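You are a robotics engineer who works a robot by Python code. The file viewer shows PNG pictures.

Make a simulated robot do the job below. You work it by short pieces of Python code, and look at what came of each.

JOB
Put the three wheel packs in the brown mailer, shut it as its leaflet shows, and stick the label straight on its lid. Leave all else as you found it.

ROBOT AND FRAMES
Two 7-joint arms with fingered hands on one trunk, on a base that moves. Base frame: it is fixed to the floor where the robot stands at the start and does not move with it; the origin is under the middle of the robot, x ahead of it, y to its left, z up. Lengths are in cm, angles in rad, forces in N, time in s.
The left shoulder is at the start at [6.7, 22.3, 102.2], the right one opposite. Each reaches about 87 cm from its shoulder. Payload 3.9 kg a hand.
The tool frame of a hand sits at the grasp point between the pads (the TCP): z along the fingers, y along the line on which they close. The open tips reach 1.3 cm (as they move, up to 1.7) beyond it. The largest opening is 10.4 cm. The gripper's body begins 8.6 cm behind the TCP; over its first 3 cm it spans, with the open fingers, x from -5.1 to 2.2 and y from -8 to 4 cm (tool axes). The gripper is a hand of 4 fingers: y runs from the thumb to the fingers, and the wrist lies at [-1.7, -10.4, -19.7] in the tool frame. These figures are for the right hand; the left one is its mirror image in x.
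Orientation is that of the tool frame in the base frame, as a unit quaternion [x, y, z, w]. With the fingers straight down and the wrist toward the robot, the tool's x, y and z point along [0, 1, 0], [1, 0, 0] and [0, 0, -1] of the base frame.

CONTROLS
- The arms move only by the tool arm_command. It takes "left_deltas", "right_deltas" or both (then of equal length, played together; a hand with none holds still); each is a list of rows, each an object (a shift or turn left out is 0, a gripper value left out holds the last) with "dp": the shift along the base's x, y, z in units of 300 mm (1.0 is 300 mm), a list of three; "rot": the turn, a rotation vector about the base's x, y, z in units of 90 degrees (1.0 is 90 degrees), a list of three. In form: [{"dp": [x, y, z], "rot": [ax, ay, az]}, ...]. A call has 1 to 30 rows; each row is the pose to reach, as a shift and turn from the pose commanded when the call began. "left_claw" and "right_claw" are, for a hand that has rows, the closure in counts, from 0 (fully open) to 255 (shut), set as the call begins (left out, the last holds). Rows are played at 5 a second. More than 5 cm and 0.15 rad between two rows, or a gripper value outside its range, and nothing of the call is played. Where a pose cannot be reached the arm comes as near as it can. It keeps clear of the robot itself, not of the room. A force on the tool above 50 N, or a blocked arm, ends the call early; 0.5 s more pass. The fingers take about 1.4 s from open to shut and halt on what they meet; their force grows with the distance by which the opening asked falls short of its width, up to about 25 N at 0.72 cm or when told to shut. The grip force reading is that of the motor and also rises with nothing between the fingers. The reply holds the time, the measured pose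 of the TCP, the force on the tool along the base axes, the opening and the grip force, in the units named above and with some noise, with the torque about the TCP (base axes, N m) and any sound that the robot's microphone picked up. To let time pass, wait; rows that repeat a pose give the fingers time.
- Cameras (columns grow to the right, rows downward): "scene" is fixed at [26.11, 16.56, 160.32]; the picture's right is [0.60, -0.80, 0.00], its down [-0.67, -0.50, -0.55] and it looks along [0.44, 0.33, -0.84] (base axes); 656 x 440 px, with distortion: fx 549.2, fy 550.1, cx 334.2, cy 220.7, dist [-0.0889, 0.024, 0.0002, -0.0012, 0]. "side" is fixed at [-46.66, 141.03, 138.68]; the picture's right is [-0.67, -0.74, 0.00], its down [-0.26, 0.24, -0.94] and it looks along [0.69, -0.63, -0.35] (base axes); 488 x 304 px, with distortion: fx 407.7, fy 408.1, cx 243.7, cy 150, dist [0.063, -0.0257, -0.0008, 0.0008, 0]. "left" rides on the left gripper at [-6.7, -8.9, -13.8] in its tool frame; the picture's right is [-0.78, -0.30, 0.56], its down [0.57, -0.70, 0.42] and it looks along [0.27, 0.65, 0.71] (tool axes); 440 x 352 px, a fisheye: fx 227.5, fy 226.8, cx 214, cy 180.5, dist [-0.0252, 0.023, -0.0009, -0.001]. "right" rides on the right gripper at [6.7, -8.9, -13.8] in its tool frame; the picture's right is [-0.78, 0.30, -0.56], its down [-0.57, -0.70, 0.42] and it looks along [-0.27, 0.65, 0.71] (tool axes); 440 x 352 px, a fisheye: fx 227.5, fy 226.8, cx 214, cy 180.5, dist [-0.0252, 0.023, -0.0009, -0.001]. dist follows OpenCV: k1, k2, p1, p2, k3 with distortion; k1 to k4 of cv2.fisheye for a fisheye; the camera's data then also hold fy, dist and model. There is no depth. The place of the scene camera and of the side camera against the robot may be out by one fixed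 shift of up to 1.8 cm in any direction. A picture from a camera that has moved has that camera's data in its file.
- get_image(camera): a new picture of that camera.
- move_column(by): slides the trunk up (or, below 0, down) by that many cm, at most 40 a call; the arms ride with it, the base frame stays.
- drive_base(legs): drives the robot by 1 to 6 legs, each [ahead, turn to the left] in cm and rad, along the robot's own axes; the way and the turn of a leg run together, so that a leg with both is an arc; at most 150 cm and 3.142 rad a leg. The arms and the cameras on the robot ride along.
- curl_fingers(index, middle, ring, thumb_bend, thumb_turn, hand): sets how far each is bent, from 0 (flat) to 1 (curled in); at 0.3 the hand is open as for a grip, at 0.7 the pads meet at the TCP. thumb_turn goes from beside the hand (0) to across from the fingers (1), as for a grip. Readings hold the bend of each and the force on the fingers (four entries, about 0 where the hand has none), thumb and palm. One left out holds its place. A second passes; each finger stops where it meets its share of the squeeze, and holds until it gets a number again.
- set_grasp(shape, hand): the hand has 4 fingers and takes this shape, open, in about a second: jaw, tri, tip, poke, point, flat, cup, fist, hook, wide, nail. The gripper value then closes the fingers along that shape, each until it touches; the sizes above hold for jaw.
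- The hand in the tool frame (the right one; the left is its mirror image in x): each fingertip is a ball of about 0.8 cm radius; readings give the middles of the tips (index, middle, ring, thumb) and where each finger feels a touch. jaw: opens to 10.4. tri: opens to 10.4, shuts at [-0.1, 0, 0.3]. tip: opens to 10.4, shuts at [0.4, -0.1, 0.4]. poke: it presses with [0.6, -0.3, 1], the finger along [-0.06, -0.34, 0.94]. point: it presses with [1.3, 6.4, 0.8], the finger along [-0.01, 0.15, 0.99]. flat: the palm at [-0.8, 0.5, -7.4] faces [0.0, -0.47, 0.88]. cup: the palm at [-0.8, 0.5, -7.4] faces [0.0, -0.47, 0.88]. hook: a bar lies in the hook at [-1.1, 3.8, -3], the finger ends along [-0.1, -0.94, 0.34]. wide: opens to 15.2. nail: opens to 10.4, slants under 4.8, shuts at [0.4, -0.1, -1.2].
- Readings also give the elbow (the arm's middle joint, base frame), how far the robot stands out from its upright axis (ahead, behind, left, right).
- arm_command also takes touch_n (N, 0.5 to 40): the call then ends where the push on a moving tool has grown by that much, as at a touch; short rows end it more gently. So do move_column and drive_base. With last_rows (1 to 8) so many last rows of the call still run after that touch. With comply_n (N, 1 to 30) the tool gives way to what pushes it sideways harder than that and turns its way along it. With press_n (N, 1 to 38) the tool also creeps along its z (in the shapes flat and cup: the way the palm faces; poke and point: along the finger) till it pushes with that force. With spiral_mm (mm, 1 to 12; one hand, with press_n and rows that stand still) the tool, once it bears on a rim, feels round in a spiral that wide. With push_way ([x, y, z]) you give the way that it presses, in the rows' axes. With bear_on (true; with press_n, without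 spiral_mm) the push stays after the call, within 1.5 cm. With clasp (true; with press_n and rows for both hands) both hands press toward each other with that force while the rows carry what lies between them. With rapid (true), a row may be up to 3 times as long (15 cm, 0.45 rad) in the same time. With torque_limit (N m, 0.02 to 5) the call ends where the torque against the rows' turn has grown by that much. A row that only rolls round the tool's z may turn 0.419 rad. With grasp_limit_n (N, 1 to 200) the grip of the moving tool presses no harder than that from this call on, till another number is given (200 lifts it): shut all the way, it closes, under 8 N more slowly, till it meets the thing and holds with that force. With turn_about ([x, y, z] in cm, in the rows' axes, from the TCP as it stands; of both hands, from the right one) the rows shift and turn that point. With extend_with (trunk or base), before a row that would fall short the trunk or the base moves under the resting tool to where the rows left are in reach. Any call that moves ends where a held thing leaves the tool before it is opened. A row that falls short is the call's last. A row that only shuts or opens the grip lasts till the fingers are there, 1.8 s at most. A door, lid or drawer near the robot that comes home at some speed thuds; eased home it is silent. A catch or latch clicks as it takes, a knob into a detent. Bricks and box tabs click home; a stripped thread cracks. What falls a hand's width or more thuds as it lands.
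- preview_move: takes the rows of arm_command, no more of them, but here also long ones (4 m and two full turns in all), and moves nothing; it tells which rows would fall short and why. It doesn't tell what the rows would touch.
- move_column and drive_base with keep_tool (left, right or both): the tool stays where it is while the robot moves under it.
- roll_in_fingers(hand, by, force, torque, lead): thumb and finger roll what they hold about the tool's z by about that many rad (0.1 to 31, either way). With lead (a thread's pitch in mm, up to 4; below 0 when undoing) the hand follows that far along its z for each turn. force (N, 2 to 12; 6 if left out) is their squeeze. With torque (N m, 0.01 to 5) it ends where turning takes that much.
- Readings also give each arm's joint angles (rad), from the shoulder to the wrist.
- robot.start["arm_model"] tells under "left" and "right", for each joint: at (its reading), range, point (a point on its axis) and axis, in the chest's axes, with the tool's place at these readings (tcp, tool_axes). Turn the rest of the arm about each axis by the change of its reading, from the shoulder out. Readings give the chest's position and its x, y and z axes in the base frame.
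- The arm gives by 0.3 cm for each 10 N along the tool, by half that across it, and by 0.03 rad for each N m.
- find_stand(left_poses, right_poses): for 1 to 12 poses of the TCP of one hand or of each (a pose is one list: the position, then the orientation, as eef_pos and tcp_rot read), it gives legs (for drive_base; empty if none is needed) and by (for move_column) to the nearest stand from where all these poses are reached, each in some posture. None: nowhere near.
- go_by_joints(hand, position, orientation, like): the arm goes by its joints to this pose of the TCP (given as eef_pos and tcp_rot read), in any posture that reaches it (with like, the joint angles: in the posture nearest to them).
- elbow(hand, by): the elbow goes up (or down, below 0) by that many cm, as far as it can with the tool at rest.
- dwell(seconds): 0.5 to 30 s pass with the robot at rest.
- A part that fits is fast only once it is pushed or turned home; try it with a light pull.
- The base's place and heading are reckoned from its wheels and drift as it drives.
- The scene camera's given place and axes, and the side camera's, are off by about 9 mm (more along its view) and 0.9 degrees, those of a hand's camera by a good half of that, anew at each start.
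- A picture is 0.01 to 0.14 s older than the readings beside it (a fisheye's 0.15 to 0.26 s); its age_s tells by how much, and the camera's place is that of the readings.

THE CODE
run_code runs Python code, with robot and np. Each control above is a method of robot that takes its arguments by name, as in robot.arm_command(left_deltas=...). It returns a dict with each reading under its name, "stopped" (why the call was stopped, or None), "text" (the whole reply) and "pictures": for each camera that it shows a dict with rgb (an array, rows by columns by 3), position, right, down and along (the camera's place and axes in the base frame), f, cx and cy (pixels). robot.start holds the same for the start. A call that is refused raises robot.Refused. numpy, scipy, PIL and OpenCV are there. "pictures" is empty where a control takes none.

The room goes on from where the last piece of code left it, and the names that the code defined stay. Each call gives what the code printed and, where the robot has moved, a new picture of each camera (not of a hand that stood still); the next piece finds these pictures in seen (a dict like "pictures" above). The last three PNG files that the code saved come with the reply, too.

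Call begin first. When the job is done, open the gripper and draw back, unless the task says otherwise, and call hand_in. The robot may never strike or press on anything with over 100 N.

Request:
begin()

```text
The code runs in /workdir/runs/start0.
t: 0.0
left_eef_pos: [40.71, 44.91, 91.69]
left_tcp_rot: [0.707, 0.707, -0.001, 0.002]
left_wrist_force: [-0.1, 0.0, 0.3]
left_wrist_torque: [0.01, -0.02, -0.03]
left_gripper_width: 10.37
left_gripper_force: 0.0
left_shape: jaw
left_bend: [0.3, 0.3, 0.3, 0.3, 0.98]
left_finger forces: [0.0, 0.0, 0.0, 0.1, 0.0, 0.0]
left_fingertips: [[-1.17, 5.93, 0.29], [1.2, 6.05, 0.36], [3.51, 6.06, 0.03], [-0.05, -5.97, 0.11]]
left_joint angles: [-0.145, 0.918, 0.733, 2.354, 1.168, -1.763, 0.255]
left_elbow: [5.4, 46.36, 86.19]
right_eef_pos: [50.44, 2.56, 91.4]
right_tcp_rot: [0.707, 0.707, 0.0, 0.0]
right_wrist_force: [0.4, -0.5, 0.5]
right_wrist_torque: [-0.05, 0.01, 0.01]
right_gripper_width: 10.36
right_gripper_force: 0.0
right_shape: jaw
right_bend: [0.3, 0.3, 0.3, 0.3, 0.98]
right_finger forces: [0.0, 0.0, 0.1, 0.0, 0.1, 0.0]
right_fingertips: [[1.19, 5.91, 0.32], [-1.06, 6.0, 0.44], [-3.49, 5.9, 0.0], [0.0, -5.99, 0.14]]
right_joint angles: [1.52, 0.808, -1.054, 1.855, -2.039, 1.611, -1.834]
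right_elbow: [35.64, -33.05, 108.0]
trunk travel left (down, up): [-47.5, 46.5]
robot x, y, heading: [-0.09, 0.18, -0.003]
stands out: [58.2, 23.5, 53.7, 39.3]
chest position: [0.09, 0.11, 102.14]
chest axes: [[1.0, 0.0, -0.0001], [0.0, 1.0, -0.0001], [0.0001, 0.0001, 1.0]]
at 0 s; pictures: scene, right, left, side
```

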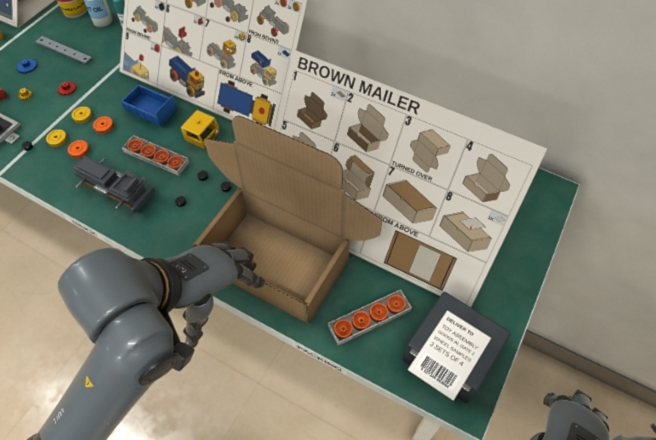

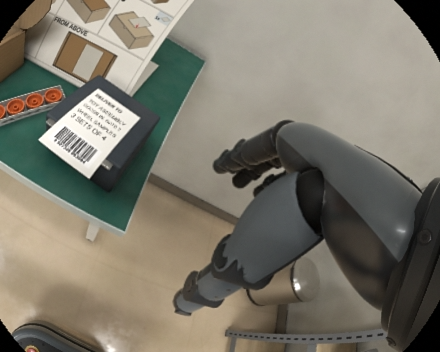

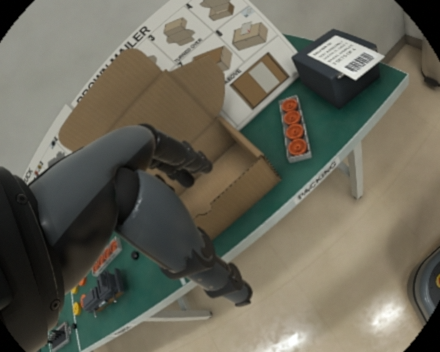

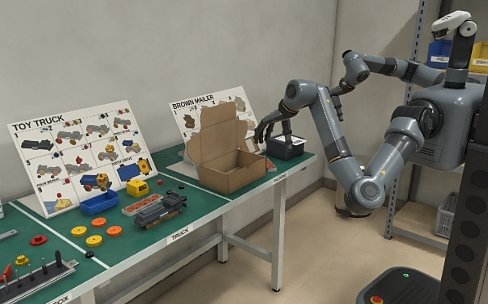

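```python
import numpy as np, cv2
from PIL import Image
print(robot.start.keys())
P=robot.start['pictures']
for k,v in P.items():
    print(k,{a:(b if a!='rgb' else b.shape) for a,b in v.items()})
def save(img,name,s=2,box=None):
    if isinstance(img,dict): img=img['rgb']
    if box: img=img[box[1]:box[3],box[0]:box[2]]
    Image.fromarray(cv2.resize(np.ascontiguousarray(img),None,fx=s,fy=s,interpolation=cv2.INTER_CUBIC)).save(name)
save(P['scene'],'a.png',4,(270,40,560,320))
save(P['scene'],'b.png',4,(180,100,520,420))
save(P['side'],'c.png',4,(0,80,330,300))
print(robot.start['arm_model'])
print(robot.start['text'])
```

```text
dict_keys(['stopped', 'text', 't', 'left_eef_pos', 'left_tcp_rot', 'left_wrist_force', 'left_wrist_torque', 'left_gripper_width', 'left_gripper_force', 'left_shape', 'left_bend', 'left_finger forces', 'left_fingertips', 'left_joint angles', 'left_elbow', 'right_eef_pos', 'right_tcp_rot', 'right_wrist_force', 'right_wrist_torque', 'right_gripper_width', 'right_gripper_force', 'right_shape', 'right_bend', 'right_finger forces', 'right_fingertips', 'right_joint angles', 'right_elbow', 'trunk travel left (down, up)', 'robot x, y, heading', 'stands out', 'chest position', 'chest axes', 'pictures', 'arm_model'])
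scene {'position': array([ 26.11,  16.56, 160.32]), 'right': array([ 0.6013, -0.7991,  0.    ]), 'down': array([-0.6685, -0.503 , -0.5478]), 'along': array([ 0.4377,  0.3294, -0.8366]), 'f': 549.2, 'cx': 334.2, 'cy': 220.7, 'fy': 550.1, 'dist': array([-0.0889,  0.024 ,  0.0002, -0.0012,  0.    ]), 'model': 'radial', 'age_s': 0.052, 'rgb': (440, 656, 3)}
right {'position': array([ 41.5 ,   9.35, 105.06]), 'right': array([ 0.2957, -0.7763,  0.5567]), 'down': array([-0.7003, -0.5725, -0.4263]), 'along': array([ 0.6497, -0.2639, -0.7129]), 'f': 227.5, 'cx': 214.0, 'cy': 180.5, 'fy': 226.8, 'dist': array([-0.0252,  0.023 , -0.0009, -0.001 ]), 'model': 'fisheye', 'age_s': 0.234, 'rgb': (352, 440, 3)}
left {'position': array([ 31.65,  38.27, 105.46]), 'right': array([-0.2986, -0.7766, -0.5548]), 'down': array([-0.7001,  0.5733, -0.4257]), 'along': array([ 0.6486,  0.2613, -0.7148]), 'f': 227.5, 'cx': 214.0, 'cy': 180.5, 'fy': 226.8, 'dist': array([-0.0252,  0.023 , -0.0009, -0.001 ]), 'model': 'fisheye', 'age_s': 0.255, 'rgb': (352, 440, 3)}
side {'position': array([-46.66, 141.03, 138.68]), 'right': array([-0.6745, -0.7383,  0.    ]), 'down': array([-0.2579,  0.2356, -0.937 ]), 'along': array([ 0.6918, -0.632 , -0.3493]), 'f': 407.7, 'cx': 243.7, 'cy': 150.0, 'fy': 408.1, 'dist': array([ 0.063 , -0.0257, -0.0008,  0.0008,  0.    ]), 'model': 'radial', 'age_s': 0.031, 'rgb': (304, 488, 3)}
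{'left': {'at': [-0.14573, 0.91717, 0.73374, 2.3548, 1.16832, -1.76331, 0.25464], 'range': [[-1.15192, 2.96706], [-0.40143, 2.56563], [-2.56563, 2.56563], [0.03491, 2.51327], [-2.86234, 2.86234], [-2.00713, 2.00713], [-3.00197, 3.00197]], 'point': [[6.99, 15.34, 0.01], [6.69, 22.29, 0.03], [5.66, 29.15, -5.17], [5.62, 46.48, -16.04], [14.06, 46.38, -8.52], [30.22, 46.61, 9.2], [33.53, 46.61, 4.81]], 'axis': [[0.0, -0.9553, -0.2956], [0.9894, 0.0429, -0.1385], [0.1183, -0.7914, 0.5997], [0.6002, -0.4241, -0.6781], [-0.6437, 0.2471, -0.7243], [-0.2018, -0.9677, -0.1509], [-0.6014, 0.0009, 0.7989]], 'slides': [False, False, False, False, False, False, False], 'tcp': [40.65, 44.91, -10.46], 'tool_axes': [[0.0005, 1.0, -0.0007], [1.0, -0.0005, -0.0005], [-0.0005, -0.0007, -1.0]]}, 'right': {'at': [1.52001, 0.80791, -1.05366, 1.85598, -2.03924, 1.61129, -1.83486], 'range': [[-1.15192, 2.96706], [-0.40143, 2.56563], [-2.56563, 2.56563], [0.03491, 2.51327], [-2.86234, 2.86234], [-2.00713, 2.00713], [-3.00197, 3.00197]], 'point': [[6.99, -15.37, 0.01], [9.04, -21.74, 1.87], [16.61, -25.89, 2.75], [35.6, -32.98, 5.48], [40.48, -23.1, 8.02], [39.99, 0.86, 8.83], [43.3, 0.86, 4.44]], 'axis': [[0.0, -0.9554, 0.2954], [-0.0507, -0.295, -0.9542], [0.8726, -0.4778, 0.1014], [-0.1962, -0.1527, 0.9686], [0.1838, 0.9646, 0.1893], [-0.7708, 0.2609, -0.5811], [0.602, 0.0, -0.7985]], 'slides': [False, False, False, False, False, False, False], 'tcp': [50.44, 2.54, -10.82], 'tool_axes': [[-0.0001, 1.0, 0.0], [1.0, 0.0001, 0.0002], [0.0002, 0.0, -1.0]]}}
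t: 0.0
left_eef_pos: [40.71, 44.91, 91.69]
left_tcp_rot: [0.707, 0.707, -0.001, 0.002]
left_wrist_force: [-0.1, 0.0, 0.3]
left_wrist_torque: [0.01, -0.02, -0.03]
left_gripper_width: 10.37
left_gripper_force: 0.0
left_shape: jaw
left_bend: [0.3, 0.3, 0.3, 0.3, 0.98]
left_finger forces: [0.0, 0.0, 0.0, 0.1, 0.0, 0.0]
left_fingertips: [[-1.17, 5.93, 0.29], [1.2, 6.05, 0.36], [3.51, 6.06, 0.03], [-0.05, -5.97, 0.11]]
left_joint angles: [-0.145, 0.918, 0.733, 2.354, 1.168, -1.763, 0.255]
left_elbow: [5.4, 46.36, 86.19]
right_eef_pos: [50.44, 2.56, 91.4]
right_tcp_rot: [0.707, 0.707, 0.0, 0.0]
right_wrist_force: [0.4, -0.5, 0.5]
right_wrist_torque: [-0.05, 0.01, 0.01]
right_gripper_width: 10.36
right_gripper_force: 0.0
right_shape: jaw
right_bend: [0.3, 0.3, 0.3, 0.3, 0.98]
right_finger forces: [0.0, 0.0, 0.1, 0.0, 0.1, 0.0]
right_fingertips: [[1.19, 5.91, 0.32], [-1.06, 6.0, 0.44], [-3.49, 5.9, 0.0], [0.0, -5.99, 0.14]]
right_joint angles: [1.52, 0.808, -1.054, 1.855, -2.039, 1.611, -1.834]
right_elbow: [35.64, -33.05, 108.0]
trunk travel left (down, up): [-47.5, 46.5]
robot x, y, heading: [-0.09, 0.18, -0.003]
stands out: [58.2, 23.5, 53.7, 39.3]
chest position: [0.09, 0.11, 102.14]
chest axes: [[1.0, 0.0, -0.0001], [0.0, 1.0, -0.0001], [0.0001, 0.0001, 1.0]]
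at 0 s; pictures: a.png, b.png, c.png
```

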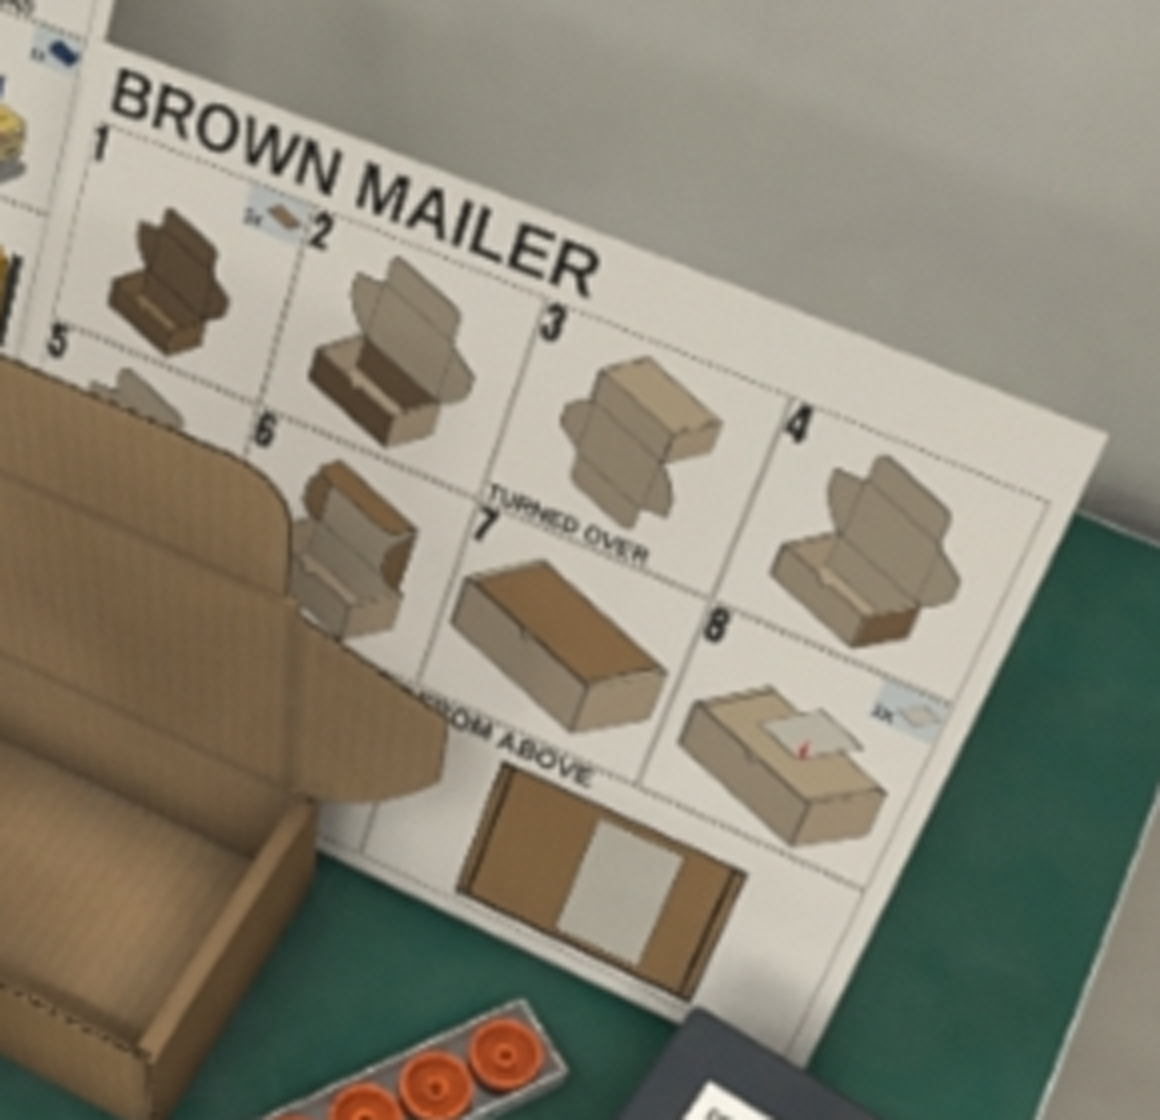

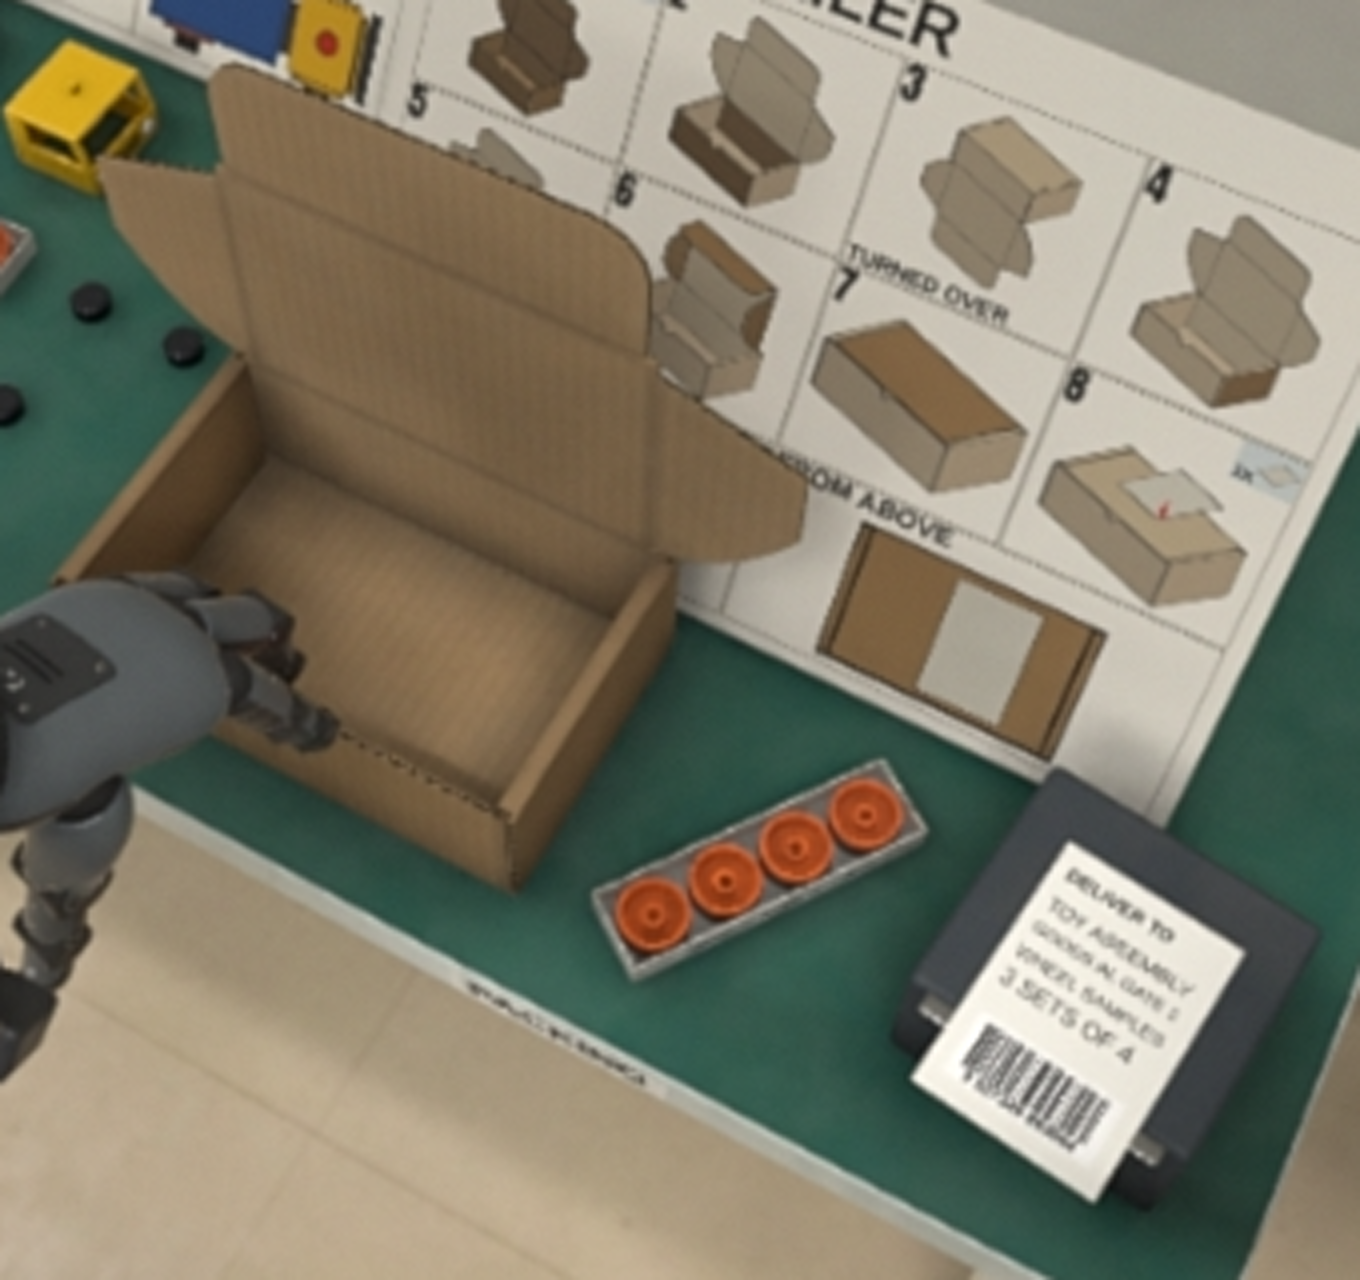

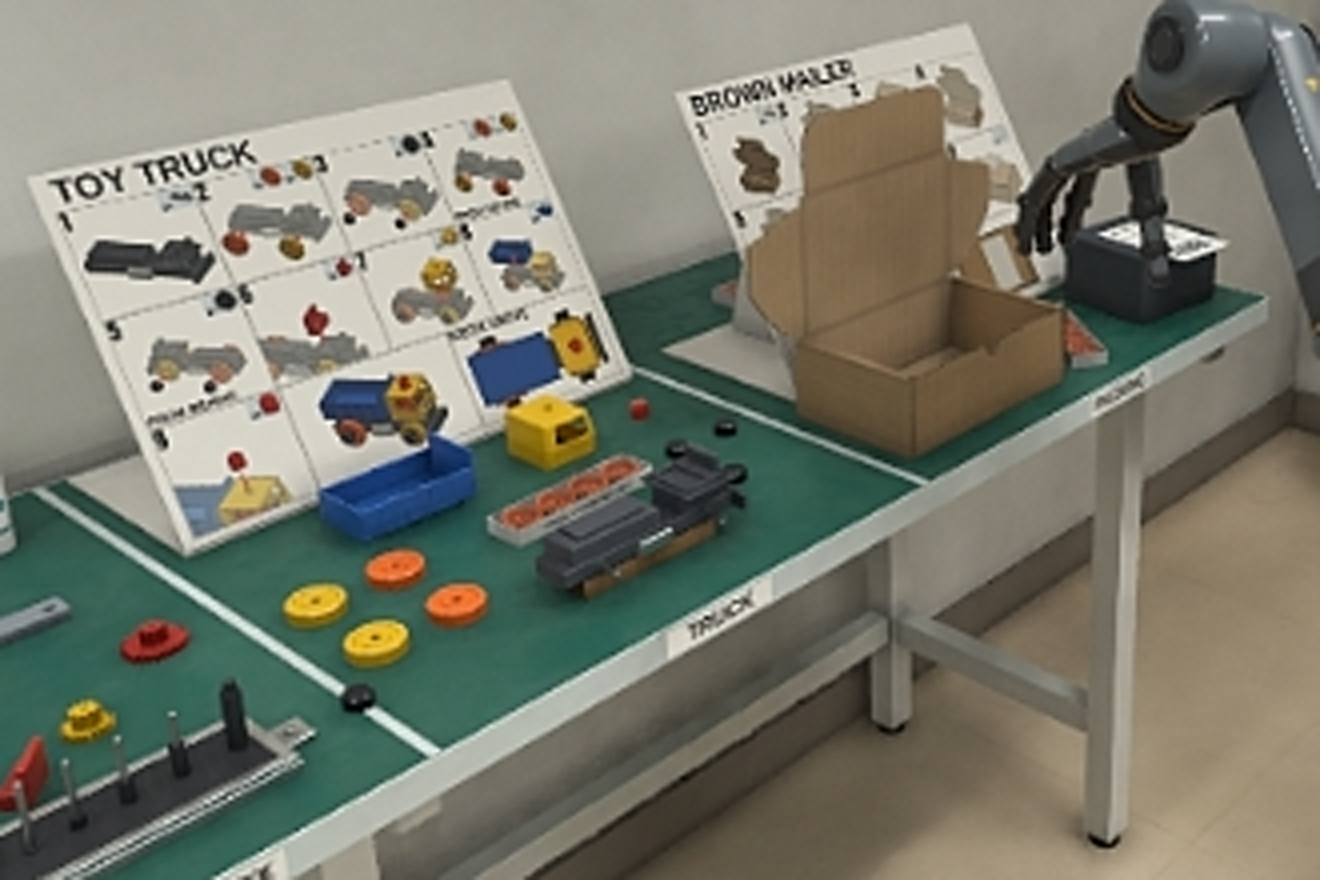

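```python
from scipy.spatial.transform import Rotation as R
def Kof(c): return np.array([[c['f'],0,c['cx']],[0,c['fy'],c['cy']],[0,0,1.]])
def Rof(c): return np.array([c['right'],c['down'],c['along']],float)
def ray(c,uv):
    p=np.array(uv,float).reshape(-1,1,2)
    if c['model']=='fisheye': n=cv2.fisheye.undistortPoints(p,Kof(c),np.array(c['dist'],float))
    else: n=cv2.undistortPoints(p,Kof(c),np.array(c['dist'],float))
    d=np.array([n[0,0,0],n[0,0,1],1.])@Rof(c)
    return np.array(c['position'],float),d/np.linalg.norm(d)
def proj(c,X):
    X=np.atleast_2d(np.array(X,float)); q=(X-c['position'])@Rof(c).T
    if c['model']=='fisheye':
        r=np.hypot(q[:,0],q[:,1]); th=np.arctan2(r,q[:,2]); k=c['dist']
        td=th*(1+k[0]*th**2+k[1]*th**4+k[2]*th**6+k[3]*th**8)
        return np.stack([c['cx']+c['f']*td*q[:,0]/r,c['cy']+c['fy']*td*q[:,1]/r],1)
    return cv2.projectPoints(q,np.zeros(3),np.zeros(3),Kof(c),np.array(c['dist'],float))[0].reshape(-1,2)
def onz(c,uv,z):
    o,d=ray(c,uv); return o+d*(z-o[2])/d[2]
def tri(*obs):
    A=np.zeros((3,3));b=np.zeros(3);rs=[]
    for c,uv in obs:
        o,d=ray(c,uv);M=np.eye(3)-np.outer(d,d);A+=M;b+=M@o;rs.append((o,M))
    X=np.linalg.solve(A,b)
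    return X,[round(float(np.linalg.norm(M@(X-o))),2) for o,M in rs]
np.set_printoptions(precision=2,suppress=True,linewidth=150)
sc,sd,l0,r0=P['scene'],P['side'],P['left'],P['right']
def B(u,v): return (180+(u+.5)/4-.5,100+(v+.5)/4-.5)
def C(u,v): return ((u+.5)/4-.5,80+(v+.5)/4-.5)
print('FR top',tri((sc,B(508,815)),(sd,C(1066,305)),(l0,(279,179))))
print('FR bot',tri((sc,B(513,890)),(sd,C(1062,380))))
print('FL top',tri((sc,B(58,580)),(sd,C(914,378))))
print('BL top',tri((sc,B(243,360)),(sd,C(797,338))))
print('BR top',tri((sc,B(672,560)),(sd,C(953,276))))
print('lid TL',tri((sc,B(220,172)),(sd,C(806,190))))
print('lid TR',tri((sc,B(648,358)),(sd,C(946,155))))
print('label',tri((sc,B(915,1080)),(r0,(39,140)),(l0,(355,79))))
print('label',tri((sc,B(1097,1200)),(r0,(87,177)),(l0,(384,56))))
print('label',tri((sc,B(1246,952)),(r0,(140,117)),(l0,(337,36))))
print('label',tri((sc,B(1070,842)),(r0,(97,88)),(l0,(308,53))))
print('table corner',tri((r0,(126,231)),(l0,(408,74)),(sd,C(1266,297))))
print('table corner back',tri((r0,(205,61)),(sc,(578,184))))
save(l0,'a.png',3);save(r0,'b.png',3);save(sd,'c.png',8,(150,90,320,210))
```

```text
FR top (array([49.88, 40.24, 83.27]), [1.99, 1.54, 3.48])
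FR bot (array([51.33, 40.9 , 76.8 ]), [0.2, 0.2])
FL top (array([48.33, 61.6 , 84.24]), [0.32, 0.32])
BL top (array([61.45, 63.45, 84.09]), [0.08, 0.08])
BR top (array([64.41, 42.65, 83.96]), [0.03, 0.03])
lid TL (array([61.32, 61.98, 97.36]), [0.06, 0.06])
lid TR (array([64.2 , 43.89, 96.55]), [0.27, 0.27])
label (array([51.85, 22.14, 82.96]), [1.14, 0.72, 0.54])
label (array([52.  , 14.8 , 83.05]), [1.01, 0.73, 0.34])
label (array([63.42, 14.85, 82.72]), [1.12, 0.39, 0.77])
label (array([63.08, 22.42, 83.1 ]), [1.16, 0.52, 0.76])
table corner (array([52.11,  7.61, 75.72]), [0.7, 0.37, 1.01])
table corner back (array([107.65,  16.4 ,  74.16]), [0.38, 0.38])
at 0 s; pictures: a.png, b.png, c.png
```

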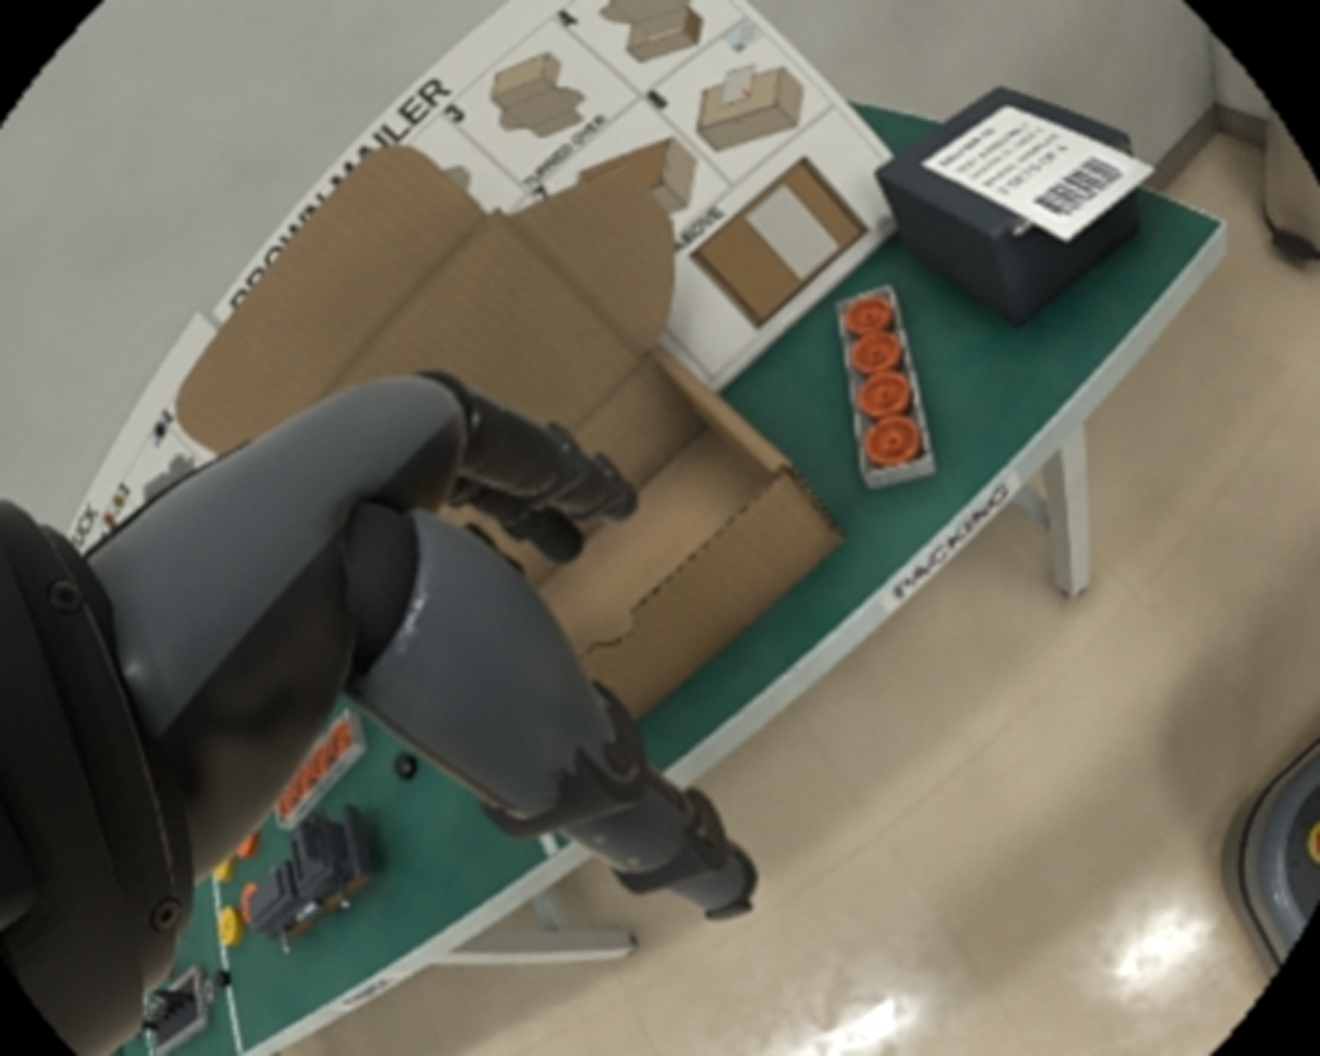

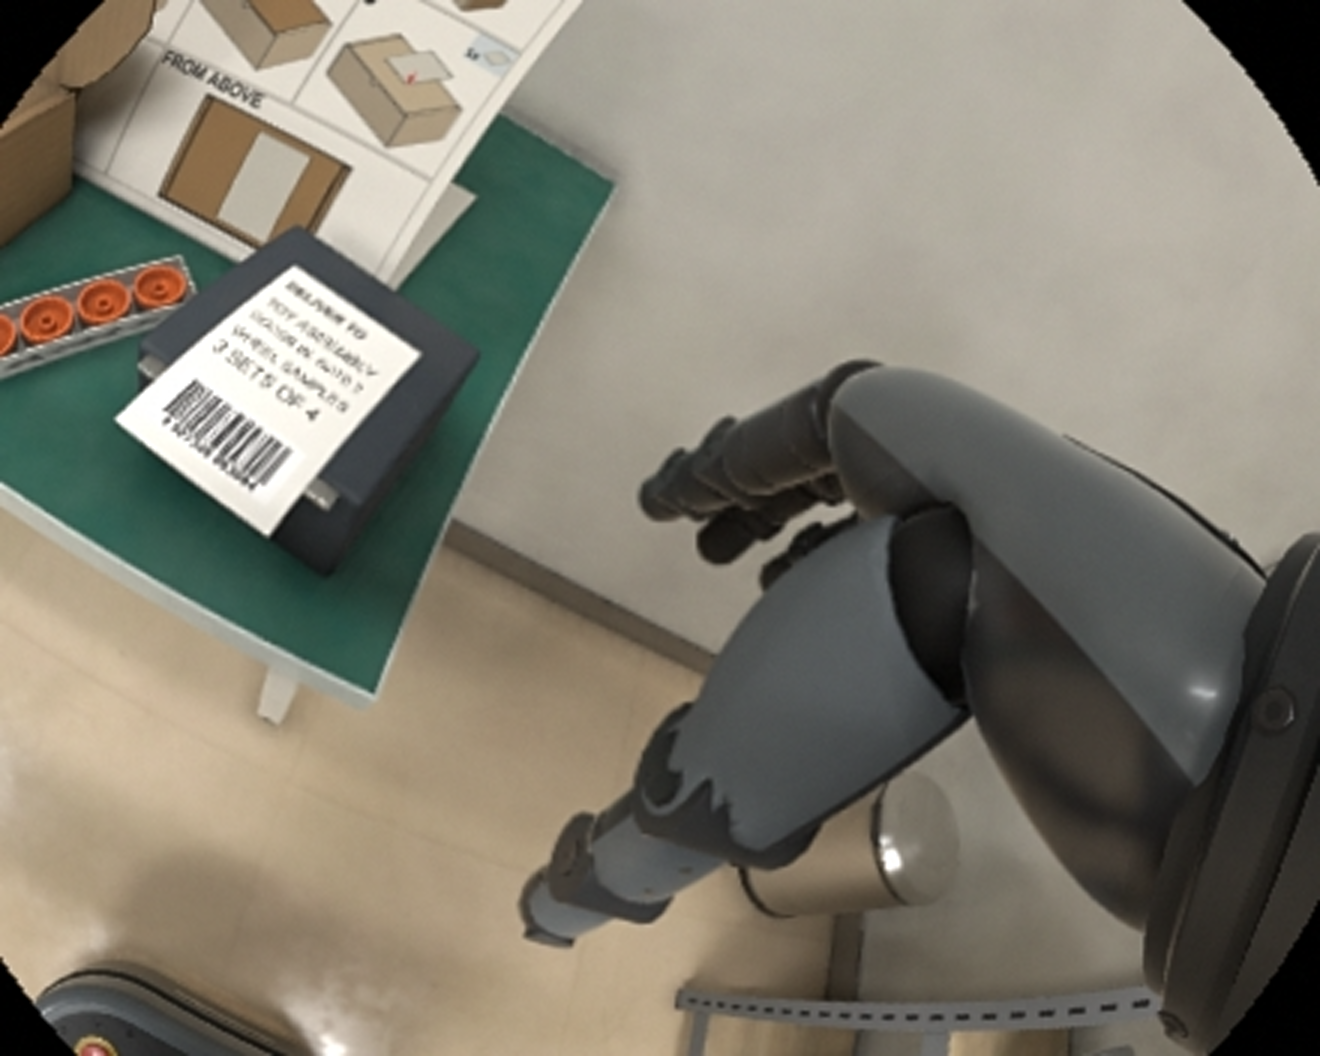

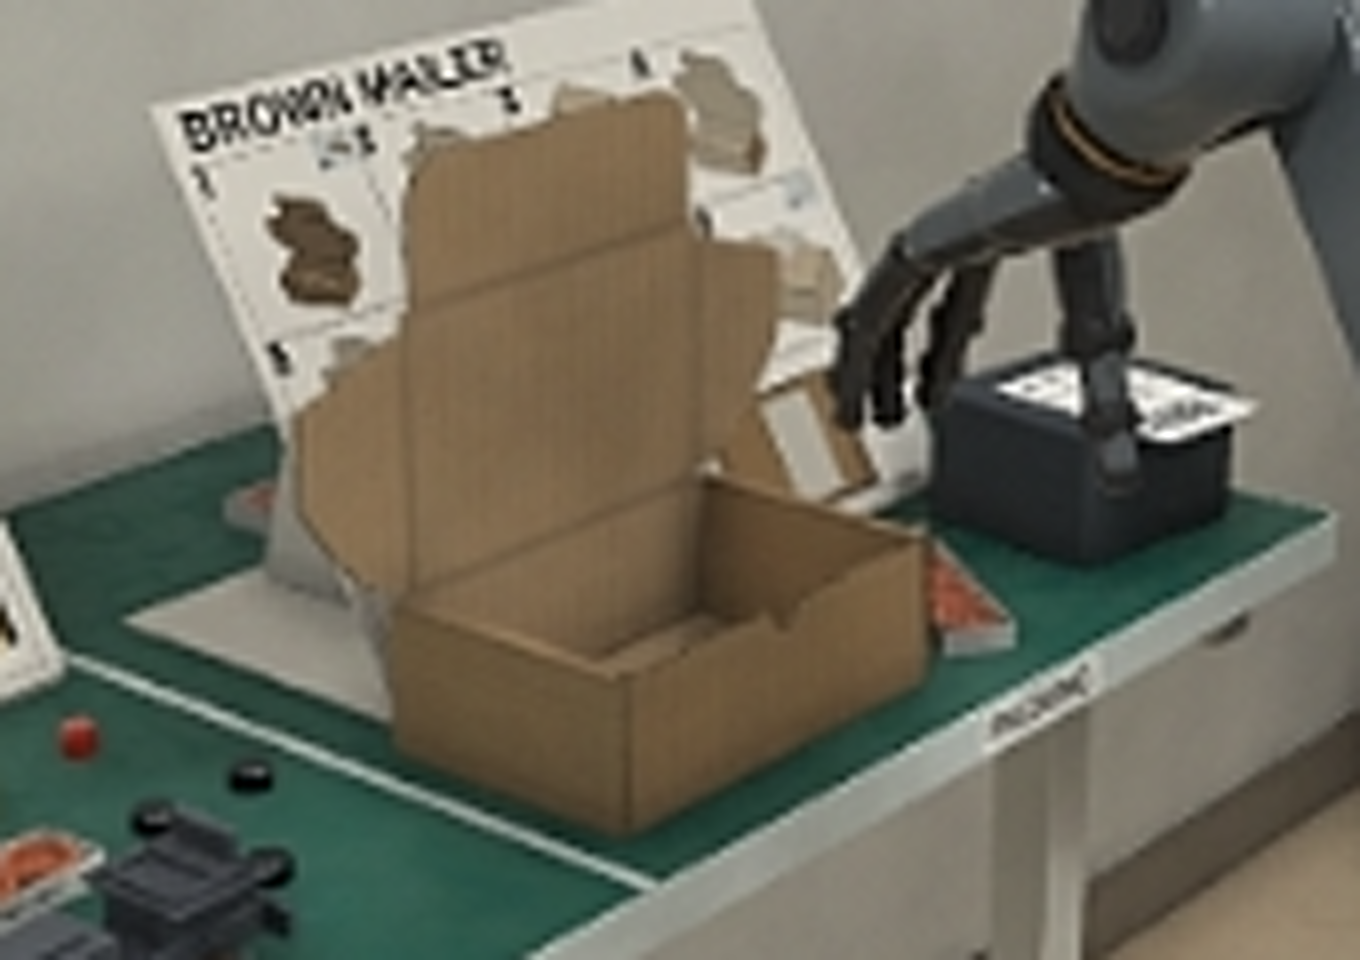

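```python
def C8(u,v): return (150+(u+.5)/8-.5,90+(v+.5)/8-.5)
print('leaf TL',tri((sc,(296,50)),(sd,C8(150,105))))
print('leaf TR',tri((sc,(546.5,148.5)),(sd,C(968,24))))
print('leaf BR',tri((sc,(471,309)),(r0,(128,95))))
print('pack3 end',onz(sd,C8(230,500),77.3),onz(sd,C8(230,525),76))
print('leaf base corner',onz(sd,C8(125,622),76),onz(r0,(158,65),76))
print('pack1',[onz(sc,B(*p),77.5) for p in [(592,895),(632,975),(927,830),(882,762)]])
print('pack2',[onz(sc,p,77.5) for p in [(122,148),(134,136),(188,160),(178,173)]])
print('pack2',[onz(sd,C(*p),77.5) for p in [(488,517),(516,535),(652,466),(624,455)]])
print('table edge',onz(sc,(0,179),76),onz(sc,(200,296),76),onz(sc,(490,440),76))
print('truck leaf TL',tri((sc,(300,30)),(sd,C(540,140))), onz(sd,C(634,372),76), onz(sd,C(186,553),76))

last=dict(robot.start)
def upd(r):
    global last
    for k,v in r.items():
        if k!='pictures': last[k]=v
    return r
def pos(h): return np.array(last[h+'_eef_pos'],float)
def rot(h): return R.from_quat(last[h+'_tcp_rot'])
def brief(r,hs=('left','right')):
    s='t %.1f stopped=%s'%(r['t'],r['stopped'])
    for h in hs:
        s+='\n %s p%s q%s F%s w%.2f g%.1f ff%s'%(h,np.round(r[h+'_eef_pos'],2),np.round(r[h+'_tcp_rot'],3).tolist(),r[h+'_wrist_force'],r[h+'_gripper_width'],r[h+'_gripper_force'],r[h+'_finger forces'])
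    print(s)
def frame(z,y):
    z=np.array(z,float);z/=np.linalg.norm(z);y=np.array(y,float);y-=z*(y@z);y/=np.linalg.norm(y)
    return R.from_matrix(np.stack([np.cross(y,z),y,z],1))
DOWN=frame([0,0,-1],[1,0,0])
def Rz(a): return R.from_euler('z',a,degrees=True)
def rows_to(h,wps,step=3.5,astep=0.12):
    p0,q0=pos(h),rot(h);pa,qa=p0,q0;out=[]
    for p,q in wps:
        p=pa if p is None else np.array(p,float);q=qa if q is None else q
        rv=(q*qa.inv()).as_rotvec()
        n=max(1,int(np.ceil(np.linalg.norm(p-pa)/step)),int(np.ceil(np.linalg.norm(rv)/astep)))
        for i in range(1,n+1):
            out.append((pa+(p-pa)*i/n,R.from_rotvec(rv*i/n)*qa))
        pa,qa=p,q
    return out
def mk(h,poses):
    p0,q0=pos(h),rot(h)
    return [{'dp':((p-p0)/30).tolist(),'rot':((q*q0.inv()).as_rotvec()/(np.pi/2)).tolist()} for p,q in poses]
def prev(h,wps):
    pa,qa=pos(h),rot(h);L=[]
    for p,q in wps:
        pa=pa if p is None else np.array(p,float);qa=qa if q is None else q;L.append((pa,qa))
    r=robot.preview_move(**{h+'_deltas':mk(h,L)});print(r['text'][:900]);return r
print(robot.preview_move(left_deltas=[{'dp':[0,0,0.5]}])['text'])
```

```text
leaf TL (array([ 78.48,  63.56, 102.91]), [0.13, 0.13])
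leaf TR (array([ 83.84,  22.87, 102.76]), [0.16, 0.16])
leaf BR (array([68.79, 20.16, 78.98]), [0.68, 0.68])
pack3 end [91.78 52.17 77.3 ] [91.57 52.4  76.  ]
leaf base corner [83.94 63.67 76.  ] [86.82 22.5  76.  ]
pack1 [array([53.04, 38.15, 77.5 ]), array([51.3 , 34.84, 77.5 ]), array([63.54, 28.87, 77.5 ]), array([65.01, 32.06, 77.5 ])]
pack2 [array([57.78, 93.57, 77.5 ]), array([61.4 , 94.05, 77.5 ]), array([63.57, 80.55, 77.5 ]), array([60.12, 79.79, 77.5 ])]
pack2 [array([61.55, 93.18, 77.5 ]), array([57.52, 92.95, 77.5 ]), array([60.45, 79.31, 77.5 ]), array([63.77, 79.94, 77.5 ])]
table edge [ 38.12 108.96  76.  ] [44.4  58.77 76.  ] [53.16  8.02 76.  ]
truck leaf TL (array([88.83, 71.54, 97.38]), [0.64, 0.64]) [81.27 68.48 76.  ] [ 74.41 111.13  76.  ]
every row is in reach
left fingertips at the last pose, as now bent (base frame): [[46.6, 43.7, 106.4], [46.7, 46.0, 106.3], [46.7, 48.4, 106.7], [34.7, 44.9, 106.7]]
at 0 s; pictures: scene, side
```

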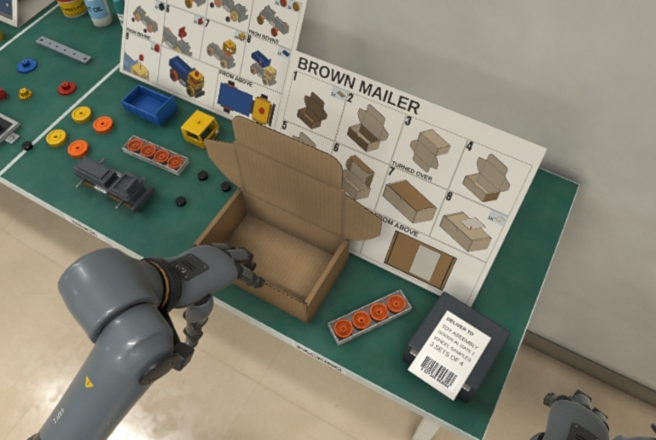

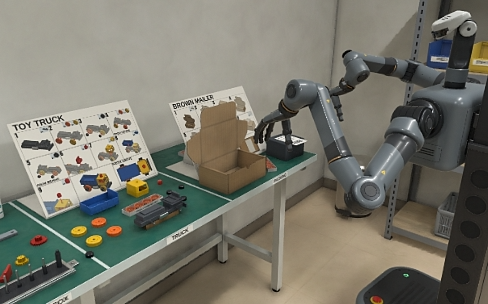

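```python
def play(plans,claw=None,quiet=False,**kw):
    # plans: {hand:[(p,q),...]} rows
    n=max(len(v) for v in plans.values())
    plans={h:list(v)+[v[-1]]*(n-len(v)) for h,v in plans.items()}
    i=0
    while i<n:
        a={h+'_deltas':mk(h,v[i:i+30]) for h,v in plans.items()}
        if claw and i==0:
            for h,c in claw.items(): a[h+'_claw']=int(c)
        r=upd(robot.arm_command(**a,**kw)); i+=30
        if r['stopped']: break
    if not quiet: brief(r,list(plans))
    for h,v in plans.items():
        e=np.linalg.norm(pos(h)-v[-1][0]); ea=(rot(h)*v[-1][1].inv()).magnitude()
        if (e>0.5 or ea>0.04) and not quiet: print('  !!',h,'off by %.2f cm %.3f rad'%(e,ea))
    return r
def go(h,*wps,claw=None,step=3.5,astep=0.12,**kw):
    return play({h:rows_to(h,wps,step,astep)},claw=None if claw is None else {h:claw},**kw)
def pic(cam):
    r=robot.get_image(camera=cam);upd(r);return r['pictures'][cam]
prev('right',[([52,0,112],DOWN),([74,3,112],Rz(50)*DOWN)])
prev('right',[([52,0,112],DOWN),([82,8,112],Rz(50)*DOWN)])
prev('right',[([52,0,112],DOWN),([82,8,112],Rz(30)*R.from_euler('y',-30,degrees=True)*DOWN)])
```

```text
right hand would fall short: row 2 (row 2: joint 7 at its end (1 is at the shoulder); short by 8.8 cm and 0.349 rad; the last pose is in reach with the trunk moved by 10.0 cm; with extend_with the robot looks for a place from which the rows are in reach)
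right fingertips at the last pose, as now bent (base frame): [[76.9, 8.3, 111.7], [78.7, 6.9, 111.6], [80.5, 5.3, 112.0], [70.2, -1.6, 111.9]]
right hand would fall short: row 2 (row 2: joint 7 at its end (1 is at the shoulder); short by 14.8 cm and 0.419 rad; no clear posture reaches the last pose from here; it does with the base 20.0 cm ahead and 0.0 to the left; with extend_with the robot looks for a place from which the rows are in reach)
right fingertips at the last pose, as now bent (base frame): [[84.9, 13.3, 111.7], [86.7, 11.9, 111.6], [88.5, 10.3, 112.0], [78.2, 3.4, 111.9]]
right hand would fall short: row 2 (row 2: joint 7 at its end (1 is at the shoulder); short by 4.3 cm and 0.105 rad; another posture of the arm reaches the last pose; with extend_with the robot looks for a place from which the rows are in reach)
right fingertips at the last pose, as now bent (base frame): [[86.0, 11.7, 114.7], [87.2, 9.7, 114.6], [88.2, 7.5, 114.9], [77.6, 5.4, 108.9]]
at 0 s; pictures: scene, side
```

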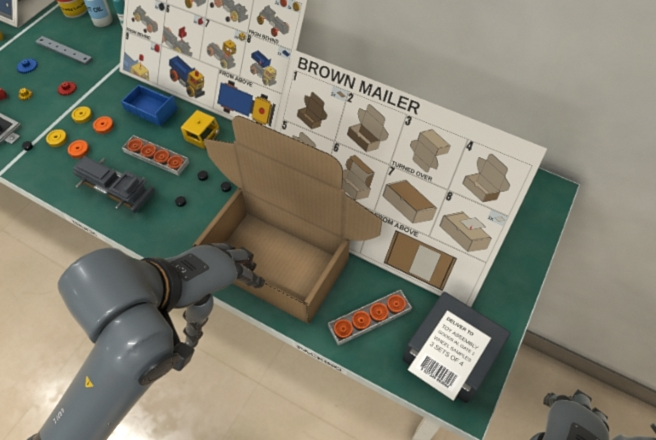

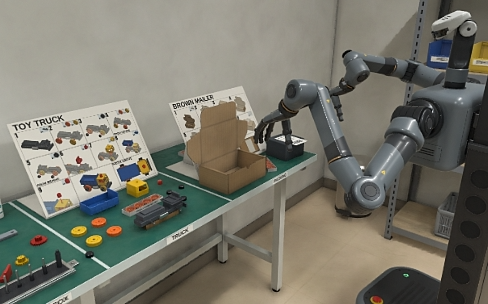

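```python
from scipy.optimize import least_squares
AM=robot.start['arm_model']
def fk(h,q,chest=None,cR=None):
    m=AM[h];Rm=np.eye(3);t=np.zeros(3);pts=[]
    for i in range(7):
        p=np.array(m['point'][i]);a=np.array(m['axis'][i]);a=a/np.linalg.norm(a)
        pts.append(Rm@p+t)
        th=q[i]-m['at'][i];K=np.array([[0,-a[2],a[1]],[a[2],0,-a[0]],[-a[1],a[0],0]])
        Ri=np.eye(3)+np.sin(th)*K+(1-np.cos(th))*K@K
        t=Rm@(p-Ri@p)+t;Rm=Rm@Ri
    tcp=Rm@np.array(m['tcp'])+t;T=Rm@np.array(m['tool_axes']).T
    if chest is None: chest=np.array(last['chest position']);cR=np.array(last['chest axes']).T
    return cR@tcp+chest,cR@T,np.array(pts)@cR.T+chest
def stand(x,y,hd,z): return np.array([x,y,z],float),Rz(hd).as_matrix()
def ik(h,p,q,q0,st=(None,None),w=0.02):
    lo,hi=np.array(AM[h]['range']).T;Tm=q.as_matrix();q0=np.clip(q0,lo+.06,hi-.06)
    def f(j):
        a,T,_=fk(h,j,*st)
        return np.r_[(a-p)/10,R.from_matrix(T@Tm.T).as_rotvec()*2,w*(j-q0)]
    s=least_squares(f,q0,bounds=(lo+.05,hi-.05),xtol=1e-5,ftol=1e-5,max_nfev=40)
    return s.x,np.linalg.norm(s.fun[:3])*10,np.linalg.norm(s.fun[3:6])/2
for h in ('left','right'):
    print(fk(h,last[h+'_joint angles']))
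    print(fk(h,[0,0,0,0,0,0,0]))
QN={'left':np.array([0.5,0.7,0.3,1.6,0.8,-0.8,0.]),'right':np.array([0.5,0.7,-0.3,1.6,-0.8,0.8,0.])}
import time
t0=time.time()
for h,s in (('left',1),('right',-1)):
  for z in (102,115,128):
    j,e,ea=ik(h,np.array([55,s*15,90.]),DOWN,QN[h],stand(0,0,0,z));print(h,z,j,e,ea,fk(h,j,*stand(0,0,0,z))[2][3])
print(time.time()-t0)
```

```text
(array([40.77, 45.03, 91.68]), array([[ 0.,  1., -0.],
       [ 1., -0., -0.],
       [-0., -0., -1.]]), array([[  7.08,  15.45, 102.15],
       [  6.78,  22.4 , 102.17],
       [  5.76,  29.26,  96.97],
       [  5.73,  46.6 ,  86.11],
       [ 14.17,  46.5 ,  93.63],
       [ 30.34,  46.72, 111.34],
       [ 33.65,  46.72, 106.95]]))
(array([ 3.59, 26.88, 17.17]), array([[-0. ,  0.8, -0.6],
       [ 1. ,  0. , -0. ],
       [-0. , -0.6, -0.8]]), array([[  7.08,  15.45, 102.15],
       [  7.08,  22.41, 102.15],
       [  7.08,  22.41,  93.48],
       [ 10.06,  22.41,  73.24],
       [  7.07,  22.4 ,  62.33],
       [  7.08,  28.56,  39.15],
       [  7.08,  28.56,  33.66]]))
(array([50.56,  2.64, 91.31]), array([[ 0.,  1., -0.],
       [ 1., -0.,  0.],
       [ 0., -0., -1.]]), array([[  7.08, -15.26, 102.15],
       [  9.13, -21.63, 104.01],
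       [ 16.7 , -25.78, 104.89],
       [ 35.69, -32.87, 107.62],
       [ 40.58, -23.  , 110.16],
       [ 40.12,   0.96, 110.96],
       [ 43.42,   0.96, 106.57]]))
(array([  3.59, -26.69,  17.17]), array([[ 0. ,  0.8, -0.6],
       [ 1. , -0. ,  0. ],
       [-0. , -0.6, -0.8]]), array([[  7.08, -15.26, 102.15],
       [  7.08, -22.21, 102.15],
       [  7.08, -22.21,  93.47],
       [ 10.06, -22.21,  73.24],
       [  7.08, -22.21,  62.33],
       [  7.07, -28.37,  39.16],
       [  7.07, -28.37,  33.66]]))
left 102 [ 0.65  0.52 -0.34  2.18  0.46 -1.96  0.75] 0.0024789125744909732 0.00017342376796331146 [27.68 33.39 83.95]
left 115 [ 0.34  0.42 -0.43  2.12  0.18 -1.67  0.65] 0.0024034761070257453 0.00018399920186815895 [19.76 32.06 90.58]
left 128 [ 0.12  0.28 -0.46  1.9  -0.03 -1.32  0.57] 0.0022457833834288636 0.0002103471705561282 [ 13.38  28.91 100.4 ]
right 102 [ 0.65  0.52 -0.34  2.18  0.46 -1.96  0.75] 0.006500339169062665 0.0004576162171808344 [ 27.68 -33.4   83.95]
right 115 [ 0.27 -0.11 -0.2   2.04 -0.22 -1.68  0.2 ] 0.018369125037993116 0.00030745387647022177 [ 17.44 -17.93  88.1 ]
right 128 [ 0.07  0.04 -0.32  1.87 -0.16 -1.32  0.35] 0.003610956192354059 0.00021818122987714417 [ 11.92 -22.31  99.35]
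1.7302727699279785
at 0 s; pictures: none, as the robot has not moved
```

```python
QN={h:np.array([0.3,0.4,-0.3,1.8,0.0,-1.2,0.4]) for h in ('left','right')}
r=upd(robot.move_column(by=25));brief(r);print(r['chest position'])
for p,q in [([70,0,108],Rz(45)*DOWN),([76,2,108],Rz(55)*DOWN),([80,5,108],Rz(40)*R.from_euler('y',-25,degrees=True)*DOWN),([50,-15,115],DOWN)]:
    j,e,ea=ik('right',np.array(p,float),q,QN['right']);print(j,e,ea,fk('right',j)[2][[3,5]])
```

```text
t 3.6 stopped=None
 left p[ 40.67  44.98 116.79] q[0.707, 0.707, -0.001, 0.001] F[-0.4, -0.8, 0.6] w10.37 g0.2 ff[0.1, 0.0, 0.0, 0.0, 0.0, 0.0]
 right p[ 50.55   2.59 116.29] q[0.707, 0.707, 0.0, 0.0] F[0.6, 0.3, -0.1] w10.36 g0.1 ff[0.1, 0.0, 0.0, 0.0, 0.0, 0.2]
[0.03, -0.0, 127.08]
[ 0.99  0.14 -0.32  1.27  0.63 -1.45 -0.14] 0.0027497077467996903 0.00021415446624390924 [[ 33.99 -20.67 113.66]
 [ 63.79  -8.57 127.65]]
[ 1.41  0.07 -0.29  0.5   0.88 -1.22 -0.55] 0.031333525104564046 0.0016824236155460507 [[ 37.12 -15.27 124.97]
 [ 71.32  -7.53 127.64]]
[ 1.06  0.08 -0.32  0.95  0.68 -0.8  -0.22] 0.006891074252541389 0.0003325433747728149 [[ 34.63 -18.47 115.21]
 [ 67.45  -7.71 121.4 ]]
[ 0.6   0.72 -0.39  2.39  0.62 -1.96  0.95] 0.0043399893723735415 0.00030164879206604026 [[ 25.71 -38.51 110.94]
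 [ 39.55 -16.68 134.65]]
at 4 s; pictures: scene, right, left, side
```

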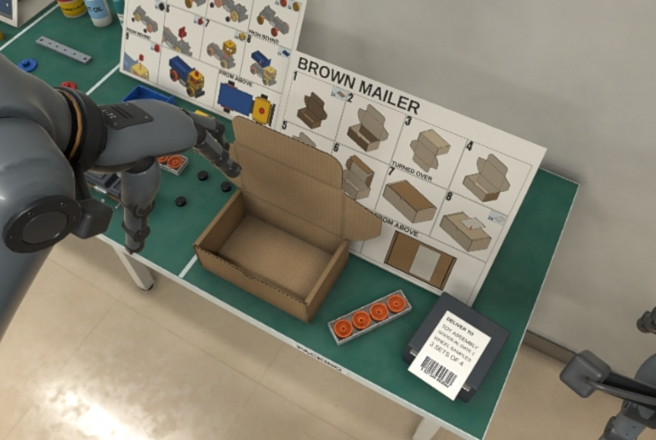

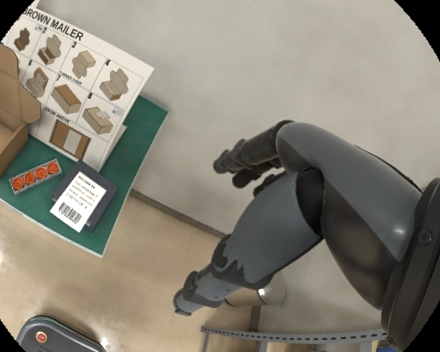

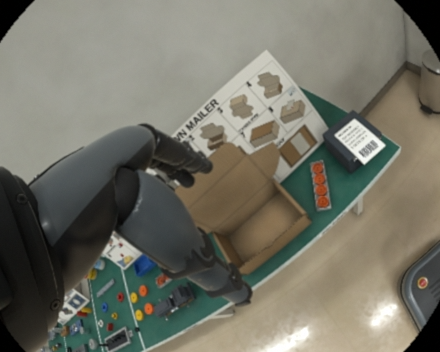

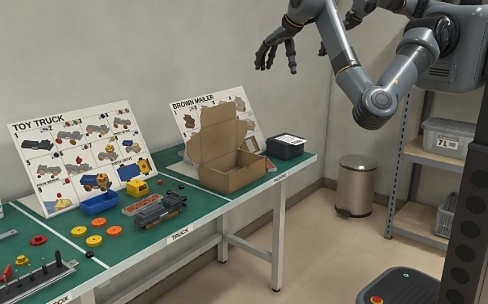

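```python
S1=seen['scene'];L1=seen['left'];R1=seen['right'];D1=seen['side']
def gj(h,p,q,q0=None):
    j,e,ea=ik(h,np.array(p,float),q,QN[h] if q0 is None else q0);print('ik',j,round(e,2),round(ea,3))
    r=upd(robot.go_by_joints(hand=h,position=[float(a) for a in p],orientation=q.as_quat().tolist(),like=j.tolist()));brief(r,[h]);print(r[h+'_joint angles'],r[h+'_elbow']);return r
Ry=lambda a:R.from_euler('y',a,degrees=True)
Rx=lambda a:R.from_euler('x',a,degrees=True)
gj('right',[62,-15,117],Ry(-20)*DOWN)
prev('right',[([78,0,112],Rz(45)*Ry(-20)*DOWN)])
```

```text
ik [ 0.57  0.28 -0.28  2.08  0.02 -1.61  0.5 ] 0.0 0.0
t 7.6 stopped=None
 right p[ 61.98 -15.01 117.06] q[0.698, 0.695, 0.123, 0.122] F[-0.2, 0.0, -1.1] w10.36 g0.0 ff[0.0, 0.1, 0.0, 0.0, 0.0, 0.1]
[0.876, 1.112, -0.796, 2.185, 0.51, -1.333, 1.213] [26.22, -44.23, 122.18]
every row is in reach
right fingertips at the last pose, as now bent (base frame): [[81.1, 4.9, 113.7], [82.9, 3.3, 113.6], [84.5, 1.5, 114.0], [74.1, -4.0, 109.8]]
at 8 s; pictures: scene, right, side
```

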